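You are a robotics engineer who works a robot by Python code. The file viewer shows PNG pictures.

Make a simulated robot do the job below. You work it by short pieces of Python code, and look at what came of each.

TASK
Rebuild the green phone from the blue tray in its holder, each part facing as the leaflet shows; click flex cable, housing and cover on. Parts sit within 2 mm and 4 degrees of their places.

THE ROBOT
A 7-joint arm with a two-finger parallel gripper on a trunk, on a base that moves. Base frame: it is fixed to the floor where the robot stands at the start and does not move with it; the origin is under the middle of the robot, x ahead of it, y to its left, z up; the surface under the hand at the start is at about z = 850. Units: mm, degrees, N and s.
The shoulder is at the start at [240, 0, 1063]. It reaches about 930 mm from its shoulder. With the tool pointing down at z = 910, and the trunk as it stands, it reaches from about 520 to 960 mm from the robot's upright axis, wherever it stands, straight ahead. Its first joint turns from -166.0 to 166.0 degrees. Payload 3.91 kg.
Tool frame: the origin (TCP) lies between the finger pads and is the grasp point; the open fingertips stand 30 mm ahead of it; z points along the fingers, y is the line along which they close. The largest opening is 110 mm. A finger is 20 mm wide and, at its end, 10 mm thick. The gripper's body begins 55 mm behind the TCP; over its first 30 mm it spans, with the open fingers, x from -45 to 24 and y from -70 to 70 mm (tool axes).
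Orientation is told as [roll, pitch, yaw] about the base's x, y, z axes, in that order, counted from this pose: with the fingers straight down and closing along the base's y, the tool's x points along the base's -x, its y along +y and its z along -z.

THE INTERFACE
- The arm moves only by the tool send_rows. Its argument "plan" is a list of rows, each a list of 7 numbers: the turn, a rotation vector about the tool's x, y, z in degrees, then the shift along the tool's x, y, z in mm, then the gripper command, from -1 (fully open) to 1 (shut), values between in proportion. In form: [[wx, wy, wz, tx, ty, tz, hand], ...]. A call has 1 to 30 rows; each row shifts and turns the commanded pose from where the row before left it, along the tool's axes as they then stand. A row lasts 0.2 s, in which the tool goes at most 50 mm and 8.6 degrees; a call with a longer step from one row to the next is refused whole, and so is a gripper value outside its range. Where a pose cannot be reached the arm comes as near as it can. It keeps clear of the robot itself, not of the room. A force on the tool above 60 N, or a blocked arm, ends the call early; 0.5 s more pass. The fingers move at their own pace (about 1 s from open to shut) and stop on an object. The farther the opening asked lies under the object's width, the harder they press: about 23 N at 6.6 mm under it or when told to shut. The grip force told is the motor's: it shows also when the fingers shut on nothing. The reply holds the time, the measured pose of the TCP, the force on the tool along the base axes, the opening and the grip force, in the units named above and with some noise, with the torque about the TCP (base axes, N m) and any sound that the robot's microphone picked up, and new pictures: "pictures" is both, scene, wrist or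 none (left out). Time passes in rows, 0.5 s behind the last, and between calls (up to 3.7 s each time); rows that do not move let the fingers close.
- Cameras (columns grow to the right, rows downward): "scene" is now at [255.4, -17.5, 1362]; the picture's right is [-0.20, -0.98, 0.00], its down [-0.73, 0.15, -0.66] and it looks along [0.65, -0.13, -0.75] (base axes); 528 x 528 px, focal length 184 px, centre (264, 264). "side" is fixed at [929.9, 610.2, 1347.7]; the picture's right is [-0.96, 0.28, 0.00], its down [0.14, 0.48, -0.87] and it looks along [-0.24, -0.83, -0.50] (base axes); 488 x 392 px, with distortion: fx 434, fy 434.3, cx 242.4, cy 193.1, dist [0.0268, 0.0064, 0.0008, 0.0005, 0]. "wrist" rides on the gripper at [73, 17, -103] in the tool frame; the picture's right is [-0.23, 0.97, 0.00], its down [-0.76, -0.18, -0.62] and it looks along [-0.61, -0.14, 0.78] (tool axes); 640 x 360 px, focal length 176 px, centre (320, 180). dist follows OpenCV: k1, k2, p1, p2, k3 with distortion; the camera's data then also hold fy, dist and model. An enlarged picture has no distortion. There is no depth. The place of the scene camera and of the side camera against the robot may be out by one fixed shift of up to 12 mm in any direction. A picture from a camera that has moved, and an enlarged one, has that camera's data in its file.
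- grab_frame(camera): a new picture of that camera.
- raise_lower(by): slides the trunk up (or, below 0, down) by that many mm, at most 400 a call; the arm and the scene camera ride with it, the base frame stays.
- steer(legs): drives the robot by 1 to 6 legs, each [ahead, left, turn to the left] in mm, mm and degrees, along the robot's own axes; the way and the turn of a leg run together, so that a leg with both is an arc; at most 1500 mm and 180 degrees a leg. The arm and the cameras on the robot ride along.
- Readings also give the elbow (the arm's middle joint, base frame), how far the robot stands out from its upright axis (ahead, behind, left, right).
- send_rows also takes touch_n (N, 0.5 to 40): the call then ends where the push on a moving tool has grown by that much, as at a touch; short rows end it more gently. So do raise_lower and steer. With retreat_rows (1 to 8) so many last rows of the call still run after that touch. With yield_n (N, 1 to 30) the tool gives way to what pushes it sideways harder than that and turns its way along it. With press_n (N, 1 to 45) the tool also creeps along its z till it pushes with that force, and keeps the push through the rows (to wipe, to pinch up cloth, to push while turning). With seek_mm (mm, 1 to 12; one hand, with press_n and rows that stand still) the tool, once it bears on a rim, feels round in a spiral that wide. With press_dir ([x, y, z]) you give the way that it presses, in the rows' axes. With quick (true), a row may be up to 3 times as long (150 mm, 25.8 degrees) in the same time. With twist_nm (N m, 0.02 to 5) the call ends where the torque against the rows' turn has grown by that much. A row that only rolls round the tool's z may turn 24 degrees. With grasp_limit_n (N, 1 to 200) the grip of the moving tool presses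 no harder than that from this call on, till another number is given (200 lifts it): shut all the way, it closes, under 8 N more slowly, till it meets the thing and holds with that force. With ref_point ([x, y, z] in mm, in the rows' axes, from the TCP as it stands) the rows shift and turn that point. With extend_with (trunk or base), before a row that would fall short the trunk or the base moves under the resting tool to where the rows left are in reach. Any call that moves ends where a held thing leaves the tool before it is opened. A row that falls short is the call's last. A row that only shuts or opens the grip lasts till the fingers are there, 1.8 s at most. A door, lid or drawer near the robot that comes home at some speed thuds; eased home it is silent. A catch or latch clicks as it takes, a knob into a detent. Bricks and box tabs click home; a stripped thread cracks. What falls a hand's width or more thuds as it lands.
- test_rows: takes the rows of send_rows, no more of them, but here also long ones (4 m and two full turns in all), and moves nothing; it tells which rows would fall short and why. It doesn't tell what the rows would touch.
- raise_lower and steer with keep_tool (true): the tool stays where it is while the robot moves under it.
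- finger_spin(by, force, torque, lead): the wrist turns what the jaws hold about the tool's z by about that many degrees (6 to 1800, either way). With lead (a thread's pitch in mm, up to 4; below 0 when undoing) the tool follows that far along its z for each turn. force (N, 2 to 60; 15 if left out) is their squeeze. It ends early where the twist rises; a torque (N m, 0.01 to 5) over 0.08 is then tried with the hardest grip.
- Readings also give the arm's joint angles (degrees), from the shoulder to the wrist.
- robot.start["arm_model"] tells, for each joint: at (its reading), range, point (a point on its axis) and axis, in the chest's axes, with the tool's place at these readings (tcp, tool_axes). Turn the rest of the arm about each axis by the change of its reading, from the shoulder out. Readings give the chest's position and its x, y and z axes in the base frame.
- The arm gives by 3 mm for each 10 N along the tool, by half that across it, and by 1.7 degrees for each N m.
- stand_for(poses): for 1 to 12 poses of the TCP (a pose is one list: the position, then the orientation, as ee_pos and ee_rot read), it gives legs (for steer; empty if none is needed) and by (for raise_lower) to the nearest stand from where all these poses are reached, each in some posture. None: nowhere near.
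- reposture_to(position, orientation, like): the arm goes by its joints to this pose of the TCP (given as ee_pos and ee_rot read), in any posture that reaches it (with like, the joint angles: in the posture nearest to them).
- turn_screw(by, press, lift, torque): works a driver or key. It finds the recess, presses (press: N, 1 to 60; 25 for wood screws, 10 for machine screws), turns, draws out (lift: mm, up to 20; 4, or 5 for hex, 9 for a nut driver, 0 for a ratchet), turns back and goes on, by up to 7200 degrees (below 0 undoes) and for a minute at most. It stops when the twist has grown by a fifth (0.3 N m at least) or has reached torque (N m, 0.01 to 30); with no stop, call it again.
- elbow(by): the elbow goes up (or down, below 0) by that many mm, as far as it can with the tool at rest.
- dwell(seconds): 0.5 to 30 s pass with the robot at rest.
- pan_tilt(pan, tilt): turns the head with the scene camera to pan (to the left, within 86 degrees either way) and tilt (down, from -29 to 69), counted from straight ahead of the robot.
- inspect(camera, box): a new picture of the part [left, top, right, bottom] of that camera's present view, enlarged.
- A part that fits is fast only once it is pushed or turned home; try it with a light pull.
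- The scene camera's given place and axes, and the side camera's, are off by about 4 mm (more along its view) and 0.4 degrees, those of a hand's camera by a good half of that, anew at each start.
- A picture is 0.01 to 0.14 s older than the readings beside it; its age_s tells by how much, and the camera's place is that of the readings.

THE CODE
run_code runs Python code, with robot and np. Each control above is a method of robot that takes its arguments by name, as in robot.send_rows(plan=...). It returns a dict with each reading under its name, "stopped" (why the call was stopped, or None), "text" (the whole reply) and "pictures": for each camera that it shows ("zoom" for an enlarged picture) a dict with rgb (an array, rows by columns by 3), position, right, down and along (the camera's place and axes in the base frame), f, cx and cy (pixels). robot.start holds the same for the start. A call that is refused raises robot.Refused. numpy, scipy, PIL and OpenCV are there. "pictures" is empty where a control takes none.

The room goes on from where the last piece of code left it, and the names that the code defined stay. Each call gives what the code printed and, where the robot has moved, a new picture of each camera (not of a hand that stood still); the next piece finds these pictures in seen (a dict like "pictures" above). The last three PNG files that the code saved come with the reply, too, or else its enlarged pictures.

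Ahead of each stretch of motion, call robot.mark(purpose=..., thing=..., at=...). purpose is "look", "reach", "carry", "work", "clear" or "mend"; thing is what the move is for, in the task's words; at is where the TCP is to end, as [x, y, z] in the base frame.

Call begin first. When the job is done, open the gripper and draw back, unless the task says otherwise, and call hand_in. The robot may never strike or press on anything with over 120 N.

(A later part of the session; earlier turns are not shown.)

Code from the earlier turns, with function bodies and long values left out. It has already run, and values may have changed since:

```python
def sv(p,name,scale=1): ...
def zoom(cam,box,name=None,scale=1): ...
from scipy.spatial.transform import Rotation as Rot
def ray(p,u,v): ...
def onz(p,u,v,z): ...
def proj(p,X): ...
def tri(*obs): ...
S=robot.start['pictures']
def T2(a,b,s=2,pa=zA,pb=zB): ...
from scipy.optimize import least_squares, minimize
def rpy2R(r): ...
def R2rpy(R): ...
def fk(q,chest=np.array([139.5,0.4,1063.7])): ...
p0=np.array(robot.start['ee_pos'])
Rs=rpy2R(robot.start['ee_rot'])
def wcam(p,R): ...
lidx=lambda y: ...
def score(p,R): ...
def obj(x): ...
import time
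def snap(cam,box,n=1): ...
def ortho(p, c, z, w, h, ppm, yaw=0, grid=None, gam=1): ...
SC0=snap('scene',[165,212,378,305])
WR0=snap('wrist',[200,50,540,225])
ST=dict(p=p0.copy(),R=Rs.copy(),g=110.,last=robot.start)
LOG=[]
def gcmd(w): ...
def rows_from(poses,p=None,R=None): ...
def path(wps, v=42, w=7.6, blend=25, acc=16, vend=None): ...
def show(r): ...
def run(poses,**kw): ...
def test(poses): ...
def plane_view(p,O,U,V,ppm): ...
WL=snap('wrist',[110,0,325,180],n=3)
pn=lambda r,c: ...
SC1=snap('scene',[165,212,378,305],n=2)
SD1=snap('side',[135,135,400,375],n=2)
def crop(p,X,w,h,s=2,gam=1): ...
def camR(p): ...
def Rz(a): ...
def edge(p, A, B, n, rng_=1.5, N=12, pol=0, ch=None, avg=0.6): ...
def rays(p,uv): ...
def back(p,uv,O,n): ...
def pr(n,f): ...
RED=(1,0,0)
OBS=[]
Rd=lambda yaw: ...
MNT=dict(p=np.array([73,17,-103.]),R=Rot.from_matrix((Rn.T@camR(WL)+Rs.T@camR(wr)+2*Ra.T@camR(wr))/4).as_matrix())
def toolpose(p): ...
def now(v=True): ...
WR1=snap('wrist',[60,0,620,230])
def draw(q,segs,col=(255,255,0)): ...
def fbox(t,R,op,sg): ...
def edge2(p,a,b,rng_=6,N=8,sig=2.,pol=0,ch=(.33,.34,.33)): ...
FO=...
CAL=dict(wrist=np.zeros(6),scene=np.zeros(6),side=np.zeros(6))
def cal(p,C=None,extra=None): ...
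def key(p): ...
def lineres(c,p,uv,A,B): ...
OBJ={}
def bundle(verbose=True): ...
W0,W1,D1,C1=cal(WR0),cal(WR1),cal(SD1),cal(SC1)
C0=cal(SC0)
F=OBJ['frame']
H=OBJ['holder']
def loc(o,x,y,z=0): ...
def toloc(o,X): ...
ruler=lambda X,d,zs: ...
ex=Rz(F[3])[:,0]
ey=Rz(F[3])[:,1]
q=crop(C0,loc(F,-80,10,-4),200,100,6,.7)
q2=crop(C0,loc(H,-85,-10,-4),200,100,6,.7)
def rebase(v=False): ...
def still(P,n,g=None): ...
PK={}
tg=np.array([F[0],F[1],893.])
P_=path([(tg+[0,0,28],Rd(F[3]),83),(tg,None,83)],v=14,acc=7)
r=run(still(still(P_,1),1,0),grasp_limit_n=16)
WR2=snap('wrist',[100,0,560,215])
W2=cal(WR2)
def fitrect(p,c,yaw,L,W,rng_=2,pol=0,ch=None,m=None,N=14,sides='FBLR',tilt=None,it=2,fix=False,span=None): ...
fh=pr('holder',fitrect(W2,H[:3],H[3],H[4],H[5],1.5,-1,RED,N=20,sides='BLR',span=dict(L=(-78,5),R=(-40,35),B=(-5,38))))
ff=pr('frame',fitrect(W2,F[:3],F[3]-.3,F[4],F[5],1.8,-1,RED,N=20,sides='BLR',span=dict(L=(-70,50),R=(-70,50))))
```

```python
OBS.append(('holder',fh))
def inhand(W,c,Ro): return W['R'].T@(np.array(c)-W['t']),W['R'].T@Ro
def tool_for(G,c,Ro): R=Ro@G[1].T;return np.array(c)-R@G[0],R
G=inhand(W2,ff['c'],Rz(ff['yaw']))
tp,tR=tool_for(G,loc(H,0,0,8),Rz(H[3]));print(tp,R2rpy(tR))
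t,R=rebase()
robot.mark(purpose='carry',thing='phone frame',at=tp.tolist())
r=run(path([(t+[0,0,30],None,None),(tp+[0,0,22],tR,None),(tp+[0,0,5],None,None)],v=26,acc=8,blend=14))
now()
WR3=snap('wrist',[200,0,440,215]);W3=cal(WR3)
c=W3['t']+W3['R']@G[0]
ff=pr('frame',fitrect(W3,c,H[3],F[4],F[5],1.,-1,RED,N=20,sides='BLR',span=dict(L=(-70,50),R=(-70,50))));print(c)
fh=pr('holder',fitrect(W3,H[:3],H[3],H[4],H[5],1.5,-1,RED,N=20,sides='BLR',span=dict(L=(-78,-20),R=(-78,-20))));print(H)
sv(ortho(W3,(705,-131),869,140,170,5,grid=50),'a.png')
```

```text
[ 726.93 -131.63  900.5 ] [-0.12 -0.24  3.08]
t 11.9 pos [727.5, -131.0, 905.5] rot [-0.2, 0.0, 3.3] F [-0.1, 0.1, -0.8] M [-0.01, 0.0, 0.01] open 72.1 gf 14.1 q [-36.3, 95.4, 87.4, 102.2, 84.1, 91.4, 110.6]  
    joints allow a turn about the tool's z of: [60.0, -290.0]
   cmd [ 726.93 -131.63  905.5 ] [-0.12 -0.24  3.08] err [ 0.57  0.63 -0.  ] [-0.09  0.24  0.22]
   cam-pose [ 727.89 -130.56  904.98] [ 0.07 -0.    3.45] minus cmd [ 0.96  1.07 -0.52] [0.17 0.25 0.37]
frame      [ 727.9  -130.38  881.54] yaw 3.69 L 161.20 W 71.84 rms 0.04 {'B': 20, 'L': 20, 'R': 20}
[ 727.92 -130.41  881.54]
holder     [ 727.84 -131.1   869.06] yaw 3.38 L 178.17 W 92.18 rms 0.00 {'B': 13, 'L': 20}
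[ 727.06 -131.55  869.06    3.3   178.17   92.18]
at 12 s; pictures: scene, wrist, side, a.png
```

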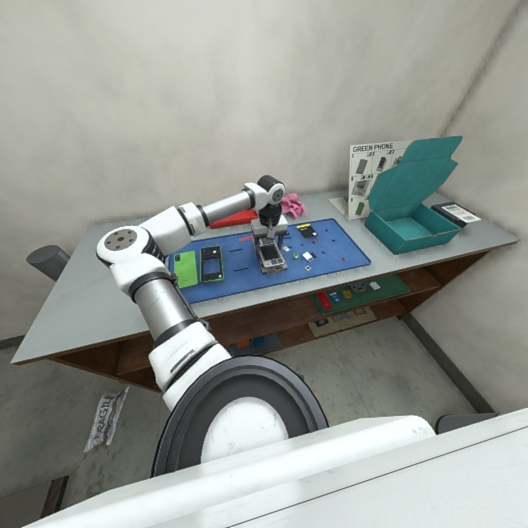

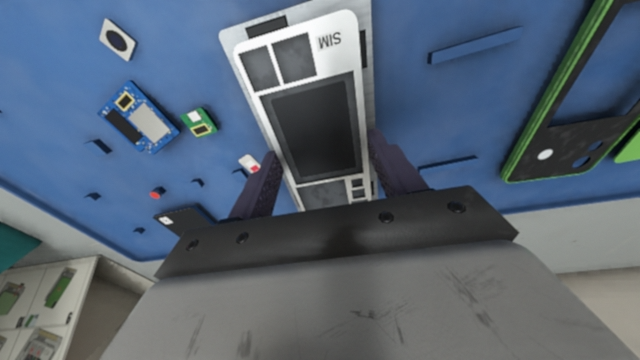

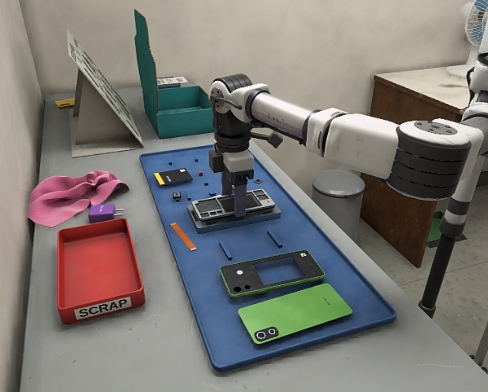

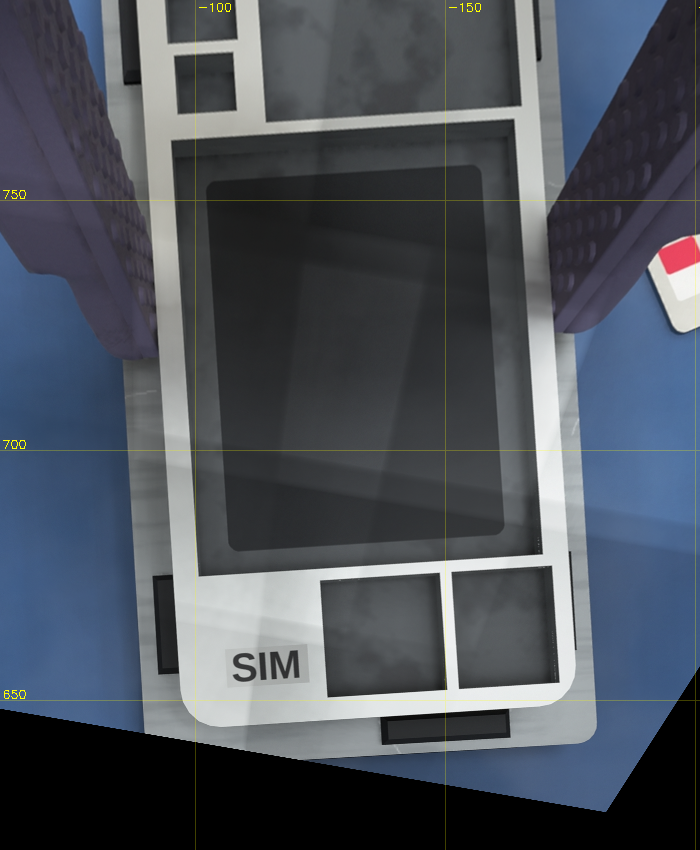

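```python
def around(cam,X,w,h,n=1):
    p=dict(S[cam]) if cam!='wrist' else robot.grab_frame(camera='wrist')['pictures']['wrist'];p['cam']=cam
    u,v=proj(cal(p),X)[0];return cal(snap(cam,[u-w/2,v-h/2,u+w/2,v+h/2],n))
D3=around('side',c,130,60);C3=around('scene',c,80,80)
OBS.append(('holder',fh));OBS.append(('fheld',ff))
OBS.append(('fheld',pr('side',fitrect(D3,c,3.6,F[4],F[5],1.5,-1,RED,N=20))))
OBS.append(('fheld',pr('scene',fitrect(C3,c,3.6,F[4],F[5],1.5,-1,RED,N=20,sides='BLR',span=dict(L=(-70,0),R=(-70,0))))))
o=OBJ['cam1'];OBS.append(('cam1',pr('cam1',fitrect(cal(snap('wrist',[70,10,170,70])),o[:3],*o[3:],1.5,-1,RED))));print(o)
import inspect as _i
VS=[.25,.25,.25,.07,.07,.07]
def bundle(verbose=True):
    names=list(dict.fromkeys(n for n,_ in OBS));views={}
    for _,f in OBS: views[key(f['p'])]=f['p']
    for o in FO: views[key(o[0])]=o[0];views[key(o[2])]=o[2]
    wk=[k for k in views if k[0]=='wrist'];init=[]
    for n in names:
        f=[f for m,f in OBS if m==n][-1];init.append(OBJ.get(n,np.r_[f['c'],f['yaw'],f['L'],f['W']]))
    x0=np.r_[CAL['wrist'],CAL['scene'],CAL['side'],0.4,0,np.zeros(6*len(wk)),np.concatenate(init),0,0,0];o0=20+6*len(wk)
    def res(x,split=False):
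        C=dict(wrist=x[:6],scene=x[6:12],side=x[12:18]);e,dw=x[18:20];bias=dict(zip(('wrist','scene','side'),x[-3:]))
        cams={k:cal(v,C,x[20+6*wk.index(k):26+6*wk.index(k)] if k in wk else None) for k,v in views.items()};o=[]
        for (n,f),kk in zip(OBS,keys):
            v=x[o0+6*names.index(n):][:6];cs,sn=np.cos(np.radians(v[3])),np.sin(np.radians(v[3]));ex=np.array([cs,sn,0]);ey=np.array([-sn,cs,0]);oo=[]
            for s_,uv in f['obs'].items():
                if len(uv)==0: continue
                nv,ev,h={'F':(ex,ey,v[4]),'B':(-ex,-ey,v[4]),'L':(ey,-ex,v[5]),'R':(-ey,ex,v[5])}[s_];A=v[:3]+nv*h/2
                oo.append((lineres(cams[kk],f['p'],uv,A,A+ev*20)-bias[kk[0]]*f.get('b',0 if n=='batt' else 1))/.6)
            o.append(np.concatenate(oo))
        for p,uv,pw,op,sg,kind in FO:
            cw=cams[key(pw)];y=sg*(op/2+e);w=10+dw
            A,B={'tipin':((w,y,29.9),(-w,y,29.9)),'tipnear':((w-.15,y,29.85),(w-.15,y+sg*5,29.85)),'nearin':((w,y,30),(w,y,0))}[kind]
            o.append(lineres(cams[key(p)],p,uv,cw['t']+cw['R']@A,cw['t']+cw['R']@B)/(3 if p['cam']=='wrist' else 1.5))
        if split: return o
        pri=np.r_[x[:6]/[2,2,2,.25,.25,.25],x[6:18]/([8,8,8,.4,.4,.4]*2),(e-.4)/.5,dw/.3,x[20:o0]/np.tile(VS,len(wk)),x[-3:]/.5]
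        return np.r_[np.concatenate(o),pri]
    keys=[key(f['p']) for _,f in OBS]
    f=least_squares(res,x0,loss='soft_l1',x_scale='jac',max_nfev=15);x=f.x;sd_=np.sqrt(np.diag(np.linalg.pinv(f.jac.T@f.jac)))
    CAL.update(wrist=x[:6],scene=x[6:12],side=x[12:18])
    for i,n in enumerate(names): OBJ[n]=x[o0+6*i:][:6]
    if verbose:
        print('wrist',x[:6],'+-',sd_[:6]);print('scene',x[6:12]);print('side',x[12:18]);print('pad',x[18:20],'bias',x[-3:],'views\n',x[20:o0].reshape(-1,6))
        for i,n in enumerate(names): print('%-8s'%n,OBJ[n],'+-',sd_[o0+6*i:][:3])
        print('rms',np.round([np.sqrt(np.mean(v**2)) for v in res(x,True)],1))
bundle()
```

```text
side       [ 726.86 -129.29  881.54] yaw 3.61 L 161.20 W 72.24 rms 0.06 {'F': 20, 'R': 6}
scene      [ 729.06 -130.33  881.54] yaw 3.63 L 161.20 W 72.24 rms 0.05 {'B': 20}
cam1       [ 631.46 -256.07  858.47] yaw 16.95 L 16.67 W 16.70 rms 0.14 {'F': 2, 'L': 4}
[ 632.59 -255.2   858.47   31.26   16.67   16.7 ]
wrist [-1.54 -2.12  2.19  0.06  0.05  0.  ] +- [0.37 0.2  0.28 0.05 0.06 0.08]
scene [-2.63  1.77 -1.42 -0.18  0.38  0.11]
side [-2.72  7.04 -3.97 -0.22  0.12  0.05]
pad [0.74 0.08] bias [0.21 0.12 0.02] views
 [[ 0.28  0.05  0.19  0.02  0.01  0.01]
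 [ 0.29  0.05 -0.04 -0.   -0.11  0.03]
 [-0.02 -0.17  0.11 -0.03 -0.02  0.06]
 [-0.28 -0.22 -0.59  0.12 -0.01 -0.06]]
holder   [ 727.51 -131.45  869.04    3.3   178.01   92.12] +- [0.41 0.24 0.32]
frame    [726.08 -15.47 868.89   5.32 161.15  72.14] +- [0.41 0.23 0.32]
batt     [ 826.17 -322.19  865.97    7.25   79.47   62.05] +- [0.54 0.46 0.36]
cover    [713.22 171.49 863.     6.32 162.6   73.11] +- [0.53 0.37 0.35]
flex     [843.24 -80.81 856.73 -75.75 103.22  12.25] +- [0.45 0.32 0.33]
cam1     [ 632.96 -255.29  858.4    31.16   16.5    16.52] +- [0.47 0.31 0.36]
fheld    [ 727.65 -130.35  882.78    3.62  161.05   70.67] +- [0.41 0.26 0.43]
rms [0.3 0.4 0.4 0.2 0.2 0.1 0.5 0.3 0.2 0.2 0.2 0.2 0.3 0.3 0.2 0.1 0.2 0.2 0.4 0.2 0.1 0.1 0.2 0.1 0.4 0.4 3.  1.6 3.7 0.1 0.2 0.1 0.3 0.1 0.1 0.1 0.2]
at 12 s; pictures: 242_zoom.png, 243_zoom.png, 244_zoom.png
```

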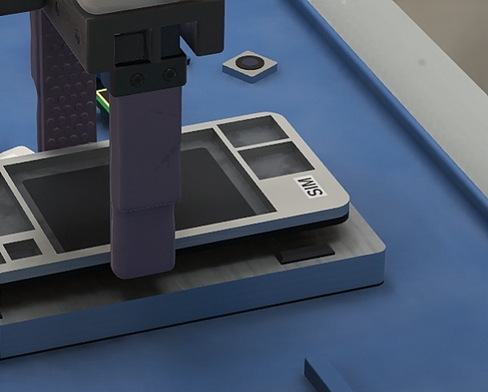

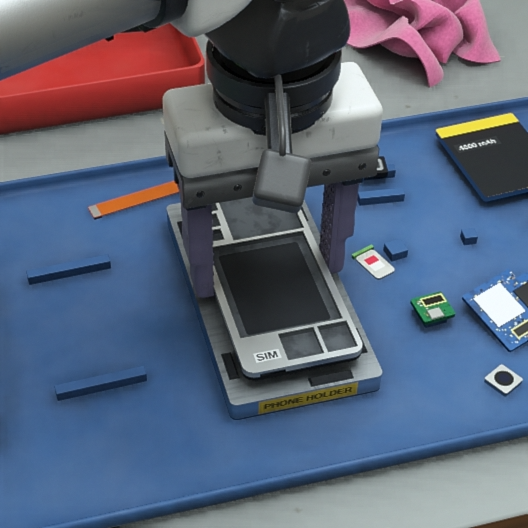

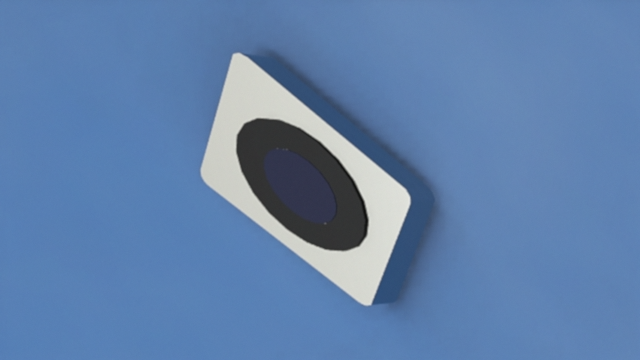

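```python
OBS[-3:]=[];OBJ.pop('fheld')
W3=cal(snap('wrist',[60,0,640,230]));D3=cal(D3);C3=cal(C3)
o=OBJ['cam1']
OBS.append(('fheld',pr('side',fitrect(D3,c+[0,0,1.5],3.6,F[4],F[5],3,-1,RED,N=20))))
OBS.append(('fheld',pr('scene',fitrect(C3,c+[0,0,1.5],3.6,F[4],F[5],3,-1,RED,N=20,sides='BLR',span=dict(L=(-70,0),R=(-70,0))))))
OBS.append(('cam1',pr('cam1',fitrect(W3,o[:3],*o[3:],3.5,-1,RED))));print(o)
sv(np.hstack([ortho(p,(700,-200),858.4,180,180,3.2,grid=20) for p in(W3,cal(WR0))]),'a.png')
sv(np.hstack([ortho(p,c,c[2],100,190,4,3.6,grid=10) for p in(W3,D3,C3)]),'b.png')
```

```text
side       [ 727.68 -131.9   883.04] yaw 4.02 L 161.72 W 72.36 rms 0.09 {'F': 20, 'B': 20, 'L': 17, 'R': 13}
scene      [ 728.19 -131.56  883.04] yaw 3.64 L 161.20 W 72.46 rms 0.06 {'B': 20, 'L': 17, 'R': 20}
cam1       [ 633.56 -252.02  858.4 ] yaw 31.37 L 16.06 W 16.10 rms 0.00 {'F': 14, 'B': 14, 'L': 14, 'R': 14}
[ 632.96 -255.29  858.4    31.16   16.5    16.52]
at 12 s; pictures: a.png, b.png
```

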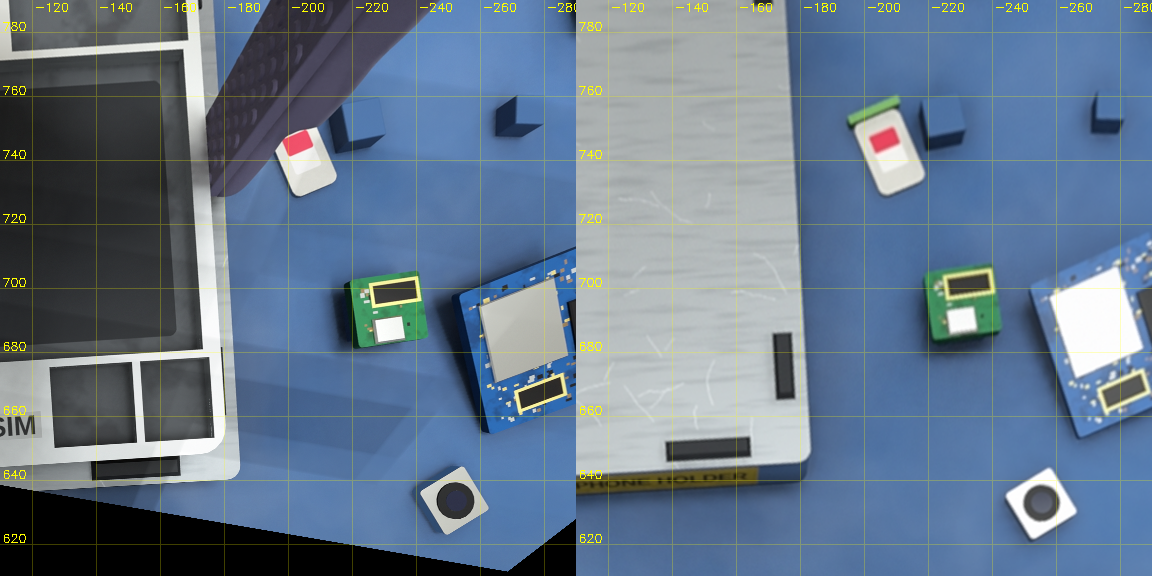

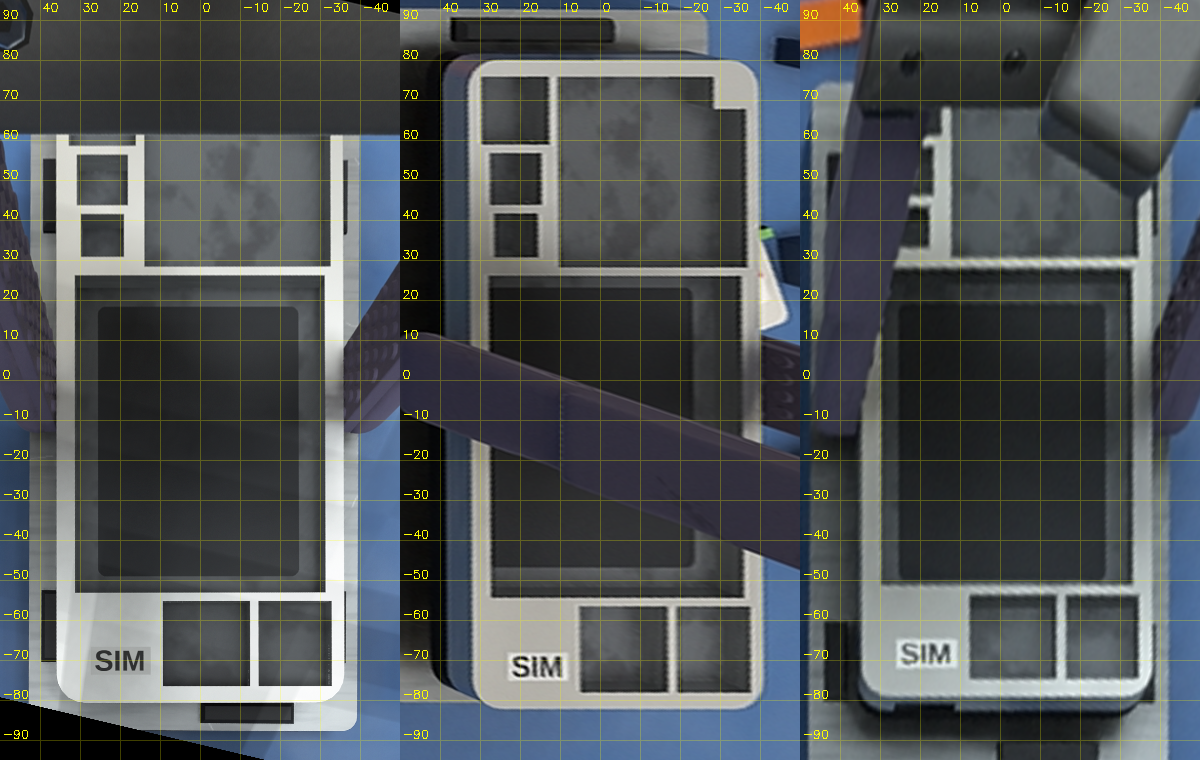

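```python
VX={}
def cal(p,C=None,extra=None):
    C=CAL if C is None else C;raw=p.get('raw',p);x=C[raw['cam']];q=dict(p);q['raw']={k:raw[k] for k in('position','right','down','along','cam')}
    if raw['cam']=='wrist':
        t,R=toolpose(raw)
        if extra is None: extra=VX.get(key(raw))
        if extra is not None: t=t+extra[:3];R=Rot.from_rotvec(extra[3:],degrees=True).as_matrix()@R
        pos=t+R@(MNT['p']+x[:3]);Rc=R@Rot.from_rotvec(x[3:],degrees=True).as_matrix()@MNT['R'];q['t'],q['R']=t,R
    else: pos=np.array(raw['position'])+x[:3];Rc=Rot.from_rotvec(x[3:],degrees=True).as_matrix()@camR(raw)
    q.update(position=pos,right=Rc[:,0],down=Rc[:,1],along=Rc[:,2]);return q
sv(ortho(cal(WR0),(745,-290),865,260,280,4.4,grid=20),'a.png')
sv(ortho(cal(SD1),(745,-290),865,260,280,4.4,grid=20),'b.png')
sv(np.hstack([ortho(cal(p),(720,85),871,110,190,4.4,grid=20) for p in (WR1,SD1,SC1)]),'c.png')
```

```text
at 12 s; pictures: a.png, b.png, c.png
```

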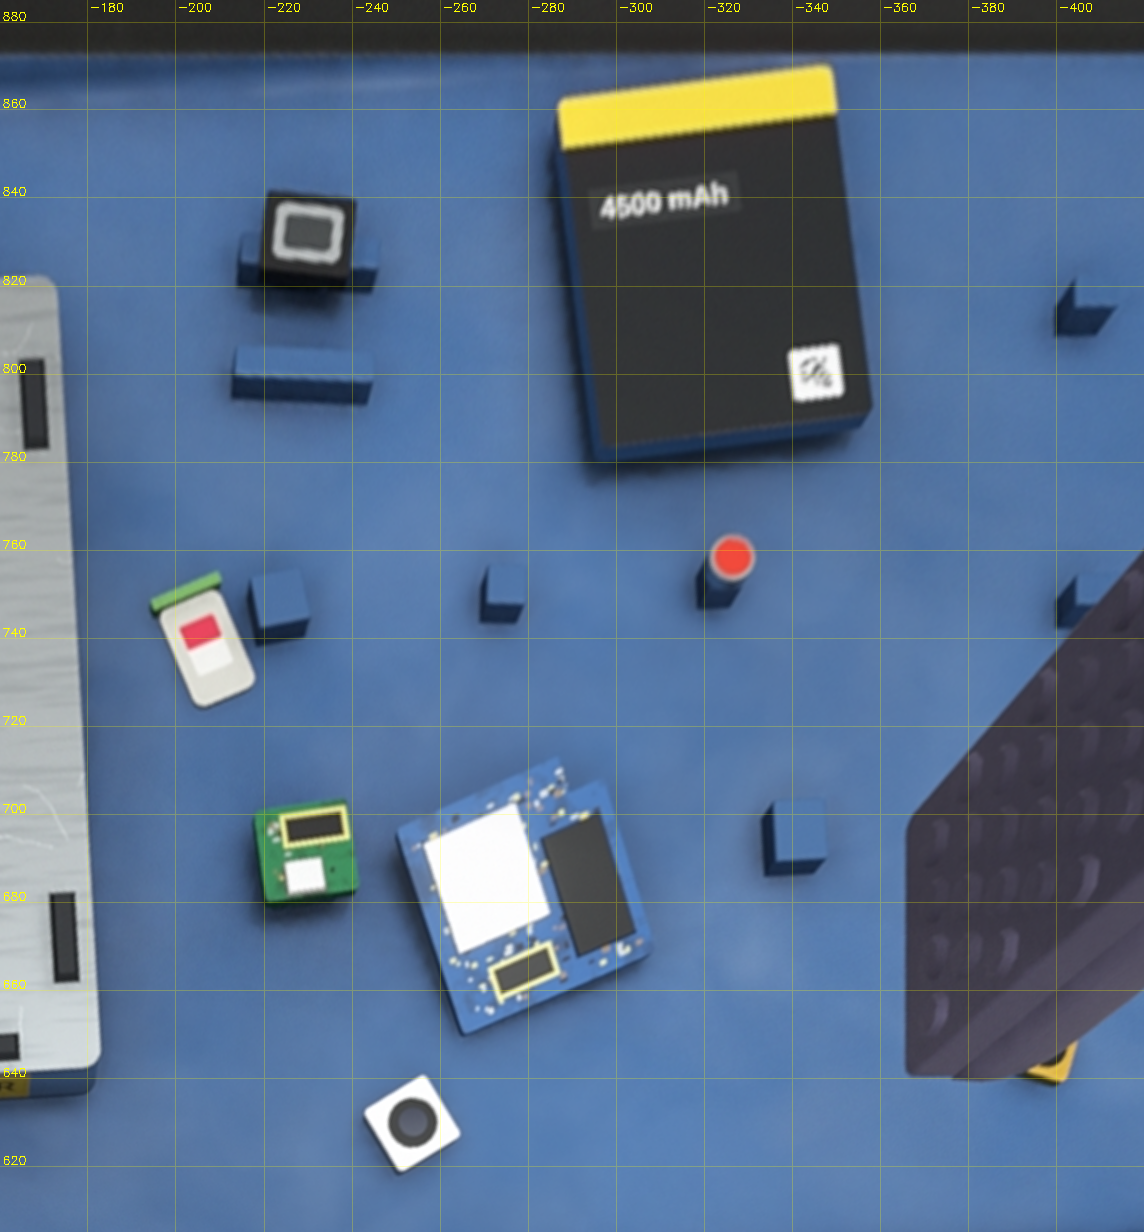

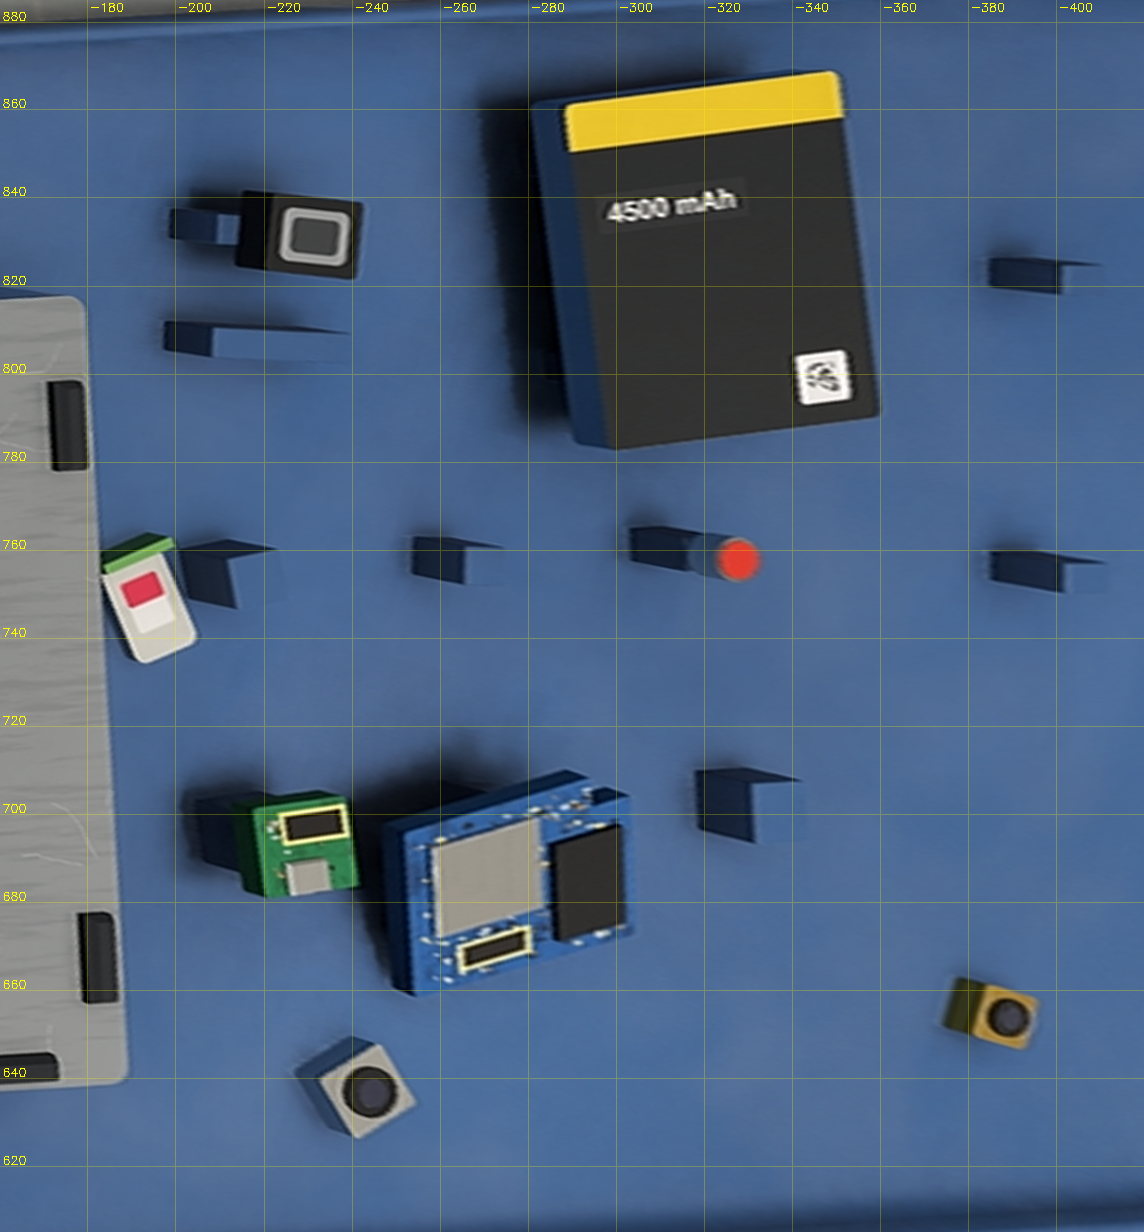

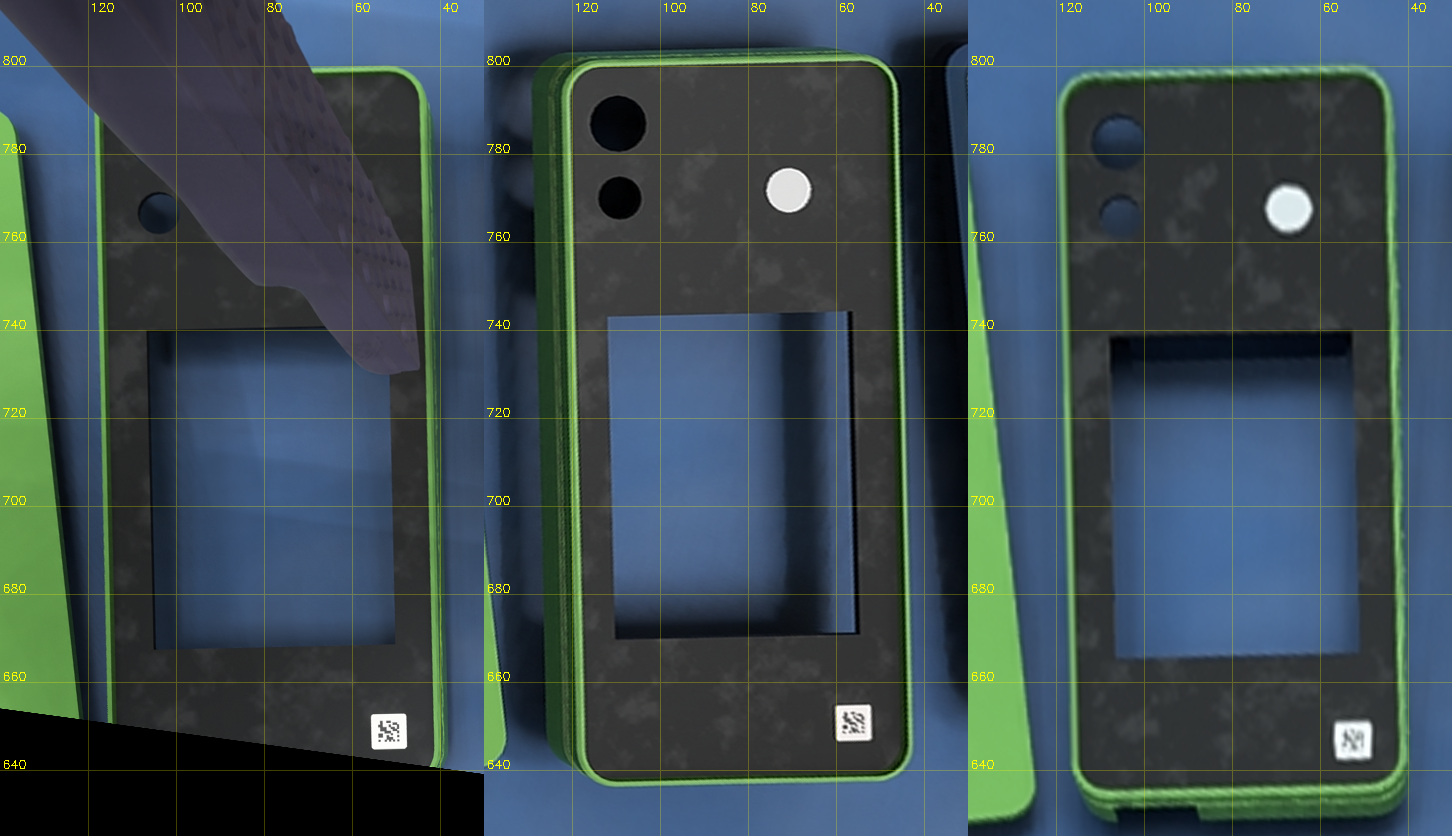

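```python
OBJ.update(blabel=np.array([800,-345,866,7.25,11.5,11.5]),subcon=np.array([697.2,-231.5,865,7,8,14.6]),simred=np.array([747.3,-207,856.5,23,6,8.5]),
 spkring=np.array([832,-230.3,865.5,-6,12.5,15.5]),hlabel=np.array([649,53,869,1,8,8.]),cam2=np.array([651,-401,858.5,-14,12.5,12.5]))
SPEC=dict(simred=dict(pol=1,ch=(0,1,0)),cover=dict(pol=-1,ch=(0,1,-.5)),batt=dict(pol=1,ch=(-.3,-.3,1)))
def track(p,n,rng_=2.5,add=True,tol=.08,need=4,v=True,**kw):
    o=OBJ[n];k=dict(pol=-1,ch=RED);k.update(SPEC.get(n,{}));k.update(kw)
    try: f=fitrect(cal(p),o[:3],*o[3:],rng_,**k)
    except Exception as e: return None
    ok=sum(m>=6 for m in f['n'].values())>=need and abs(f['L']-o[4])<.6+tol*min(o[4],20) and abs(f['W']-o[5])<.6+tol*min(o[5],20) and abs(f['yaw']-o[3])<3
    if not ok: return None
    if n=='simred': f['b']=-1
    if add: OBS[:]=[(m,g) for m,g in OBS if not(m==n and g['p']['rgb'] is p['rgb'])];OBS.append((n,f))
    if v: print('  ',p['cam'],n,(f['c']-o[:3])[:2],'dyaw %.2f'%(f['yaw']-o[3]),'%.2f %.2f'%(f['L'],f['W']))
    return f
for p in (WR0,WR1,WR2,W3,SD1,SC1):
    for n in ('blabel','subcon','simred','spkring','hlabel','cam2'): track(p,n,3.2 if p is W3 else 2)
    print()
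VS=[.8,.8,.8,.2,.2,.2];TIE=[('fheld','frame')]
def bundle(verbose=True):
    names=list(dict.fromkeys(n for n,_ in OBS));views={}
    for _,f in OBS: views[key(f['p'])]=f['p']
    for o in FO: views[key(o[0])]=o[0];views[key(o[2])]=o[2]
    wk=[k for k in views if k[0]=='wrist'];init=[]
    for n in names:
        f=[f for m,f in OBS if m==n][-1];init.append(OBJ.get(n,np.r_[f['c'],f['yaw'],f['L'],f['W']]))
    x0=np.r_[CAL['wrist'],CAL['scene'],CAL['side'],0.7,0,np.concatenate([VX.get(k,np.zeros(6)) for k in wk]),np.concatenate(init),0,0,0];o0=20+6*len(wk)
    def res(x,split=False):
        C=dict(wrist=x[:6],scene=x[6:12],side=x[12:18]);e,dw=x[18:20];bias=dict(zip(('wrist','scene','side'),x[-3:]));ob=lambda n:x[o0+6*names.index(n):][:6]
        cams={k:cal(v,C,x[20+6*wk.index(k):26+6*wk.index(k)] if k in wk else None) for k,v in views.items()};o=[]
        for (n,f),kk in zip(OBS,keys):
            v=ob(n);cs,sn=np.cos(np.radians(v[3])),np.sin(np.radians(v[3]));ex=np.array([cs,sn,0]);ey=np.array([-sn,cs,0]);oo=[]
            for s_,uv in f['obs'].items():
                if len(uv)==0: continue
                nv,ev,h={'F':(ex,ey,v[4]),'B':(-ex,-ey,v[4]),'L':(ey,-ex,v[5]),'R':(-ey,ex,v[5])}[s_];A=v[:3]+nv*h/2
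                oo.append((lineres(cams[kk],f['p'],uv,A,A+ev*20)-bias[kk[0]]*f.get('b',0 if n=='batt' else 1))/.6)
            o.append(np.concatenate(oo))
        for p,uv,pw,op,sg,kind in FO:
            cw=cams[key(pw)];y=sg*(op/2+e);w=10+dw
            A,B={'tipin':((w,y,29.9),(-w,y,29.9)),'tipnear':((w-.15,y,29.85),(w-.15,y+sg*5,29.85)),'nearin':((w,y,30),(w,y,0))}[kind]
            o.append(lineres(cams[key(p)],p,uv,cw['t']+cw['R']@A,cw['t']+cw['R']@B)/(3 if p['cam']=='wrist' else 1.5))
        if split: return o
        pri=np.r_[x[:6]/[2,2,2,.25,.25,.25],x[6:18]/([8,8,8,.4,.4,.4]*2),(e-.4)/.5,dw/.3,x[20:o0]/np.tile(VS,len(wk)),x[-3:]/.5,np.concatenate([(ob(a)-ob(b))[4:]/.01 for a,b in TIE])]
        return np.r_[np.concatenate(o),pri]
    keys=[key(f['p']) for _,f in OBS]
    f=least_squares(res,x0,loss='soft_l1',x_scale='jac',max_nfev=12);x=f.x;sd_=np.sqrt(np.diag(np.linalg.pinv(f.jac.T@f.jac)))
    CAL.update(wrist=x[:6],scene=x[6:12],side=x[12:18])
    for i,k in enumerate(wk): VX[k]=x[20+6*i:26+6*i]
    for i,n in enumerate(names): OBJ[n]=x[o0+6*i:][:6]
    if verbose:
        print('wrist',x[:6],'+-',sd_[:6]);print('scene',x[6:12]);print('side',x[12:18]);print('pad',x[18:20],'bias',x[-3:],'views\n',x[20:o0].reshape(-1,6))
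        for i,n in enumerate(names): print('%-8s'%n,OBJ[n])
        print('rms',np.round([np.sqrt(np.mean(v**2)) for v in res(x,True)],1))
t=time.time();bundle();print(time.time()-t)
mv=[((p0,Rs),LOG[0][0]),(toolpose(WL),LOG[1][0]),(toolpose(WR1),LOG[2][0]),(toolpose(WR2),LOG[3][0])]
def rel(a,b): return a[1].T@(b[0]-a[0]),a[1].T@b[1]
def comp(a,d): return a[0]+a[1]@d[0],a[1]@d[1]
def diff(a,b): return np.r_[a[0]-b[0],Rot.from_matrix(a[1]@b[1].T).as_rotvec(degrees=True)]
tr=lambda W:(cal(W)['t'],cal(W)['R'])
ch=tr(WR0)
for (a,b),W,(_,r) in zip(mv,(WL,WR1,WR2,W3),LOG):
    ch=comp(ch,rel(a,b));print('true-chain',diff(tr(W),ch),'campose-chain',diff(toolpose(W.get('raw',W)),ch),'ee-chain',diff((np.array(r['ee_pos']),rpy2R(r['ee_rot'])),ch),'fk-chain',diff(fk(r['joint angles'],np.array(r['chest position']))[:2],ch),sep='\n  ')
```

```text
wrist blabel [-0.66  0.02] dyaw 0.04 11.73 11.65
   wrist subcon [-0.15 -0.05] dyaw 1.31 8.08 15.32
   wrist simred [0.27 0.3 ] dyaw -0.03 5.66 8.47
   wrist spkring [-0.38  0.3 ] dyaw 0.14 12.68 15.41
   wrist hlabel [-0.74 -1.14] dyaw 0.34 8.41 8.40

   wrist blabel [-0.97  0.21] dyaw 0.10 11.39 11.58
   wrist subcon [-0.21  0.1 ] dyaw 1.28 7.71 15.17
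   wrist simred [0.08 0.38] dyaw 0.11 5.93 8.64
   wrist spkring [-0.71 -0.  ] dyaw -0.18 12.36 15.32
   wrist hlabel [-0.34 -0.74] dyaw 0.32 8.14 8.17

   wrist simred [0.35 0.64] dyaw 0.10 5.93 8.65

   wrist subcon [-0.42  3.09] dyaw 1.33 7.55 14.87
   wrist simred [-0.92  2.86] dyaw 0.06 5.80 8.57

   side blabel [-0.48  0.05] dyaw 0.16 11.21 11.31
   side subcon [0.34 0.18] dyaw 1.30 7.74 15.77
   side simred [0.56 0.39] dyaw 0.07 5.98 8.77
   side spkring [-0.67 -0.27] dyaw -0.03 12.12 14.99
   side hlabel [0.53 0.71] dyaw 0.29 8.15 8.11

   scene blabel [-0.35  0.33] dyaw 0.14 11.73 11.64
   scene subcon [0.24 0.21] dyaw 1.40 8.42 15.62
   scene hlabel [-0.63 -0.25] dyaw -0.27 8.50 8.42
   scene cam2 [-0.75 -0.89] dyaw -2.03 12.94 12.66

wrist [-1.58 -2.12  2.1   0.06  0.05  0.  ] +- [0.43 0.34 0.44 0.11 0.1  0.12]
scene [-2.71  1.75 -1.44 -0.18  0.38  0.11]
side [-2.73  7.07 -3.97 -0.22  0.13  0.05]
pad [0.77 0.  ] bias [0.18 0.19 0.04] views
 [[ 0.01  0.01  0.07  0.01  0.   -0.  ]
 [ 0.18 -0.   -0.06 -0.   -0.05  0.01]
 [ 0.02 -0.34  0.06  0.02  0.2   0.02]
 [-0.05 -0.36  1.3  -0.83 -0.01 -0.16]]
holder   [ 727.43 -131.65  868.89    3.4   178.1    92.  ]
frame    [725.99 -15.5  868.87   5.31 161.23  72.05]
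batt     [ 826.08 -322.31  865.9     7.25   79.55   62.05]
cover    [713.18 171.5  863.01   6.31 162.61  73.11]
flex     [843.17 -80.89 856.66 -75.76 103.24  12.25]
cam1     [ 632.78 -255.42  858.41   31.26   16.35   16.46]
fheld    [ 727.91 -131.29  883.24    3.5   161.23   71.88]
blabel   [ 799.51 -344.95  865.97    7.33   11.29   11.37]
subcon   [ 697.35 -231.47  864.89    8.29    7.68   15.21]
simred   [ 747.69 -206.64  856.47   23.12    5.97    8.83]
spkring  [ 831.44 -230.02  865.79   -6.07   12.17   15.13]
hlabel   [648.93  52.6  868.07   1.32   8.14   8.12]
cam2     [ 650.2  -401.99  858.44  -16.41   12.61   12.37]
rms [0.3 0.4 0.6 0.2 0.2 0.3 0.5 0.3 0.2 0.3 0.2 0.3 0.3 0.3 0.3 0.2 0.4 0.6 0.7 0.4 0.1 0.2 0.3 0.3 0.8 1.  1.2 0.9 1.  0.2 0.4 0.3 0.4 0.2 0.1 0.3 0.3
 0.1 0.3 0.3 0.5 0.4 0.2 0.5 0.3 0.3 0.1 0.3 0.4 0.4 0.2 0.1 0.2 0.1 0.2 0.  0.1 0.  0.2]
6.3769567012786865
true-chain
  [ 0.16  0.45 -1.05  0.1   0.29  0.04]
  campose-chain
  [ 0.16  0.45 -1.05  0.1   0.29  0.04]
  ee-chain
  [ 0.63  1.53 -1.22  0.12  0.21  0.01]
  fk-chain
  [ 0.09  0.96 -0.15  0.04  0.25  0.09]
true-chain
  [ 0.11  0.2  -0.6   0.13 -0.01  0.17]
  campose-chain
  [-0.07  0.2  -0.54  0.13  0.04  0.15]
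  ee-chain
  [-0.09  0.69 -1.26  0.04 -0.12  0.14]
  fk-chain
  [-0.37  1.88 -0.36  0.1  -0.05  0.13]
true-chain
  [ 0.24 -0.78 -1.15  0.05 -0.01 -0.21]
  campose-chain
  [ 0.22 -0.43 -1.2   0.03 -0.21 -0.22]
  ee-chain
  [ 0.08  0.01 -1.15  0.05 -0.26 -0.25]
  fk-chain
  [-0.16  1.19 -0.26  0.13 -0.29 -0.17]
true-chain
  [ 0.63  0.26 -0.47 -0.63  0.03 -0.01]
  campose-chain
  [ 0.68  0.62 -1.78  0.2   0.04  0.15]
  ee-chain
  [ 0.3   0.19 -1.26 -0.07  0.03 -0.  ]
  fk-chain
  [-0.3   0.46 -0.41  0.12  0.1   0.  ]
at 12 s; pictures: none, as the robot has not moved
```

```python
H=OBJ['holder'];F=OBJ['frame']
W3b=snap('wrist',[60,0,640,230])
VX.pop(key(W3))
for p in (WR3,W3,W3b):
    q=cal(p);pr('holder',fitrect(q,H[:3],H[3],H[4],H[5],2.5,-1,RED,N=20,sides='BLR',span=dict(L=(-78,-20),R=(-83,-74),B=(-38,10))));print(q['t'],key(p))
    pr('frame',fitrect(q,c,H[3],F[4],F[5],1.,-1,RED,N=20,sides='BLR',span=dict(L=(-70,50),R=(-70,50))))
for n in ('blabel','subcon','simred','spkring','hlabel','cam1'): track(W3b,n,3.4,add=False)
print([robot.grab_frame(camera=c_)['pictures'][c_]['age_s'] for c_ in ('wrist','side','scene','wrist')])
```

```text
holder     [ 727.73 -130.28  868.89] yaw 3.38 L 178.10 W 90.53 rms 0.00 {'B': 19, 'L': 20, 'R': 20}
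[ 727.89 -130.56  904.98] ('wrist', np.float64(654.0), np.float64(-118.1), np.float64(1008.0), np.float64(0.1682), np.float64(0.9857), np.float64(0.0005))
frame      [ 727.91 -130.42  881.54] yaw 3.68 L 161.23 W 71.85 rms 0.04 {'B': 20, 'L': 20, 'R': 20}
holder     [ 727.72 -130.27  868.89] yaw 3.38 L 178.10 W 90.53 rms 0.00 {'B': 19, 'L': 20, 'R': 20}
[ 727.89 -130.56  904.98] ('wrist', np.float64(654.0), np.float64(-118.1), np.float64(1008.0), np.float64(0.1682), np.float64(0.9857), np.float64(0.0005))
frame      [ 727.9  -130.41  881.54] yaw 3.68 L 161.23 W 71.86 rms 0.03 {'B': 20, 'L': 20, 'R': 20}
holder     [ 727.72 -130.27  868.89] yaw 3.39 L 178.10 W 90.53 rms 0.00 {'B': 19, 'L': 20, 'R': 20}
[ 727.89 -130.56  904.98] ('wrist', np.float64(654.0), np.float64(-118.1), np.float64(1008.0), np.float64(0.1682), np.float64(0.9857), np.float64(0.0005))
frame      [ 727.9  -130.41  881.54] yaw 3.68 L 161.23 W 71.86 rms 0.03 {'B': 20, 'L': 20, 'R': 20}
   wrist subcon [-0.46  2.93] dyaw 0.04 7.56 14.88
   wrist simred [-1.18  2.45] dyaw -0.08 5.81 8.58
   wrist cam1 [0.83 3.37] dyaw 0.11 16.06 16.11
[0.123, 0.118, 0.114, 0.123]
at 12 s; pictures: 302_zoom.png, 303_zoom.png, 304_zoom.png
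```

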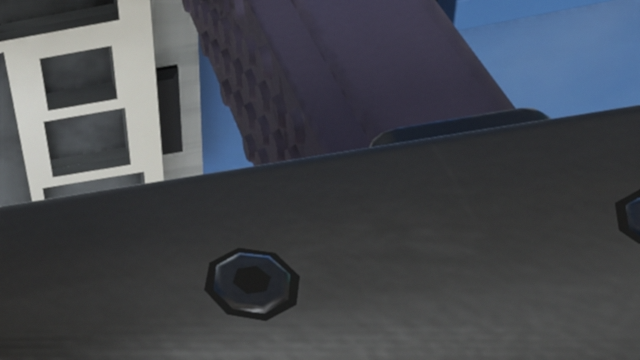

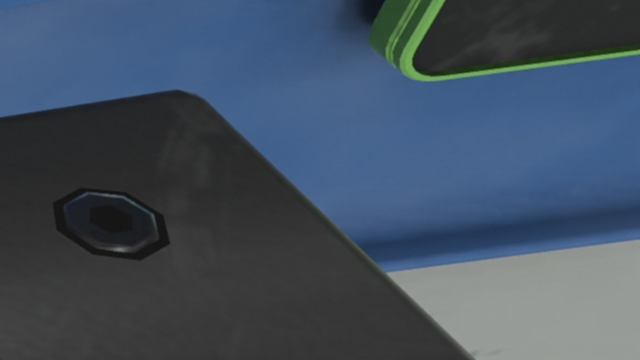

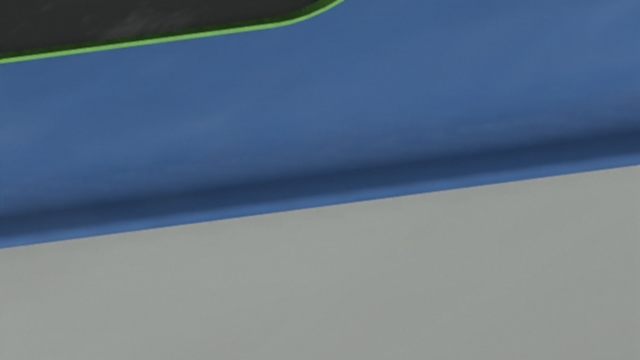

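```python
def gn(res,x0,it=8,nrob=None,eps=1e-4):
    x=np.array(x0,float)
    for k in range(it):
        r=res(x);J=np.stack([(res(x+eps*e)-r)/eps for e in np.eye(len(x))],1)
        w=1/np.sqrt(1+r**2)**(.5 if k<it-3 else 1) if k>0 else np.ones_like(r)
        if nrob: w[nrob:]=1
        dx=np.linalg.lstsq(J*w[:,None],-r*w,rcond=None)[0];x+=dx
    return x,np.sqrt(np.diag(np.linalg.pinv((J*w[:,None]).T@(J*w[:,None]))))
LOOSE={key(WR1),key(WR3)}
def bundle(verbose=True):
    names=list(dict.fromkeys(n for n,_ in OBS));views={}
    for _,f in OBS: views[key(f['p'])]=f['p']
    for o in FO: views[key(o[0])]=o[0];views[key(o[2])]=o[2]
    wk=[k for k in views if k[0]=='wrist'];init=[]
    for n in names:
        f=[f for m,f in OBS if m==n][-1];init.append(OBJ.get(n,np.r_[f['c'],f['yaw'],f['L'],f['W']]))
    x0=np.r_[CAL['wrist'],CAL['scene'],CAL['side'],0.7,0,np.concatenate([VX.get(k,np.zeros(6)) for k in wk]),np.concatenate(init),0,0,0];o0=20+6*len(wk)
    vs=np.concatenate([[2,2,5,.3,.3,.3] if k in LOOSE else [.15,.15,.15,.04,.04,.04] for k in wk])
    def res(x,split=False):
        C=dict(wrist=x[:6],scene=x[6:12],side=x[12:18]);e,dw=x[18:20];bias=dict(zip(('wrist','scene','side'),x[-3:]));ob=lambda n:x[o0+6*names.index(n):][:6]
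        cams={k:cal(v,C,x[20+6*wk.index(k):26+6*wk.index(k)] if k in wk else None) for k,v in views.items()};o=[]
        for (n,f),kk in zip(OBS,keys):
            v=ob(n);cs,sn=np.cos(np.radians(v[3])),np.sin(np.radians(v[3]));ex=np.array([cs,sn,0]);ey=np.array([-sn,cs,0]);oo=[]
            for s_,uv in f['obs'].items():
                if len(uv)==0: continue
                nv,ev,h={'F':(ex,ey,v[4]),'B':(-ex,-ey,v[4]),'L':(ey,-ex,v[5]),'R':(-ey,ex,v[5])}[s_];A=v[:3]+nv*h/2
                oo.append((lineres(cams[kk],f['p'],uv,A,A+ev*20)-bias[kk[0]]*f.get('b',0 if n=='batt' else 1))/.6)
            o.append(np.concatenate(oo))
        for p,uv,pw,op,sg,kind in FO:
            cw=cams[key(pw)];y=sg*(op/2+e);w=10+dw
            A,B={'tipin':((w,y,29.9),(-w,y,29.9)),'tipnear':((w-.15,y,29.85),(w-.15,y+sg*5,29.85)),'nearin':((w,y,30),(w,y,0))}[kind]
            o.append(lineres(cams[key(p)],p,uv,cw['t']+cw['R']@A,cw['t']+cw['R']@B)/(3 if p['cam']=='wrist' else 1.5))
        if split: return o
        pri=np.r_[x[:6]/[2,2,2,.25,.25,.25],x[6:18]/([8,8,8,.4,.4,.4]*2),(e-.4)/.5,dw/.3,x[20:o0]/vs,x[-3:]/.5,np.concatenate([(ob(a)-ob(b))[4:]/.01 for a,b in TIE if a in names and b in names]+[[0]])]
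        return np.r_[np.concatenate(o),pri]
    keys=[key(f['p']) for _,f in OBS]
    x,sd_=gn(res,x0,6,len(np.concatenate(res(x0,True))))
    CAL.update(wrist=x[:6],scene=x[6:12],side=x[12:18])
    for i,k in enumerate(wk): VX[k]=x[20+6*i:26+6*i]
    for i,n in enumerate(names): OBJ[n]=x[o0+6*i:][:6]
    if verbose:
        print('wrist',x[:6],'+-',sd_[:6]);print('scene',x[6:12]);print('side',x[12:18]);print('pad',x[18:20],'bias',x[-3:],'views\n',x[20:o0].reshape(-1,6))
        for i,n in enumerate(names): print('%-8s'%n,OBJ[n])
        print('rms',np.round([np.sqrt(np.mean(v**2)) for v in res(x,True)],1))
OBS.append(('holder',fitrect(cal(W3b),H[:3],H[3],H[4],H[5],2.5,-1,RED,N=20,sides='BLR',span=dict(L=(-78,-20),R=(-83,-74),B=(-38,10)))))
OBS[:]=[(n,f) for n,f in OBS if n!='fheld']
bundle()
ch=tr(WR0)
for (a,b),W,(_,r) in zip(mv,(WL,WR1,WR2,W3),LOG):
    ch=comp(ch,rel(a,b));print('true-chain',diff(tr(W),ch),'campose-chain',diff(toolpose(W.get('raw',W)),ch))
```

```text
wrist [-1.65 -2.23  1.91 -0.03  0.08  0.06] +- [0.34 0.16 0.24 0.04 0.04 0.06]
scene [-3.36  1.78 -1.52 -0.11  0.34  0.05]
side [-1.74  7.12 -3.93 -0.21  0.1  -0.04]
pad [0.78 0.02] bias [0.42 0.34 0.16] views
 [[-0.   -0.02 -0.01 -0.01  0.01 -0.01]
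 [ 0.38  0.22 -0.4  -0.07 -0.08 -0.03]
 [ 0.    0.02  0.01  0.02 -0.    0.01]
 [-0.12 -0.82  1.89 -0.22 -0.02 -0.13]]
holder   [ 727.35 -131.51  868.56    3.2   178.09   92.  ]
frame    [726.18 -15.32 868.55   5.22 161.14  72.12]
batt     [ 825.81 -322.47  865.5     7.16   79.54   62.05]
cover    [713.65 171.83 862.75   6.21 162.54  73.01]
flex     [843.29 -80.9  856.36 -75.86 103.1   12.09]
cam1     [ 632.64 -255.31  857.84   31.18   16.24   16.28]
blabel   [ 799.17 -345.    865.62    7.23   11.07   11.03]
subcon   [ 697.23 -231.49  864.43    8.17    7.56   15.  ]
simred   [ 747.7  -206.67  856.08   22.96    6.12    8.96]
spkring  [ 831.26 -229.97  865.55   -6.16   11.99   14.89]
hlabel   [649.21  52.95 867.74   1.22   8.04   8.05]
cam2     [-31783846.16  30800717.14  40203815.96       -16.43  -1034644.2   -1011428.35]
rms [0.3 0.2 0.2 0.2 0.1 0.1 0.4 0.3 0.3 0.3 0.2 0.1 0.4 0.2 0.2 0.1 0.1 0.4 0.1 0.1 0.1 0.1 0.1 0.1 0.1 0.1 0.1 0.2 0.1 0.2 0.1 0.1 0.3 0.1 0.1 0.1 0.1
 0.1 0.3 0.1 0.4 0.1 0.1 0.1 0.2 0.3 0.3 2.  0.1 0.1 0.2 0.1 0.1 0.1 0.1 0.2 0.1]
true-chain [ 0.18  0.49 -1.04  0.13  0.28  0.05] campose-chain [ 0.18  0.49 -1.04  0.13  0.28  0.05]
true-chain [ 0.32  0.55 -0.76  0.08 -0.05  0.13] campose-chain [-0.06  0.33 -0.37  0.15  0.04  0.16]
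true-chain [ 0.25 -0.27 -1.01  0.08 -0.22 -0.22] campose-chain [ 0.25 -0.28 -1.03  0.06 -0.21 -0.22]
true-chain [ 0.59 -0.05  0.24  0.01  0.02  0.02] campose-chain [ 0.71  0.77 -1.65  0.23  0.04  0.15]
at 12 s; pictures: none, as the robot has not moved
```

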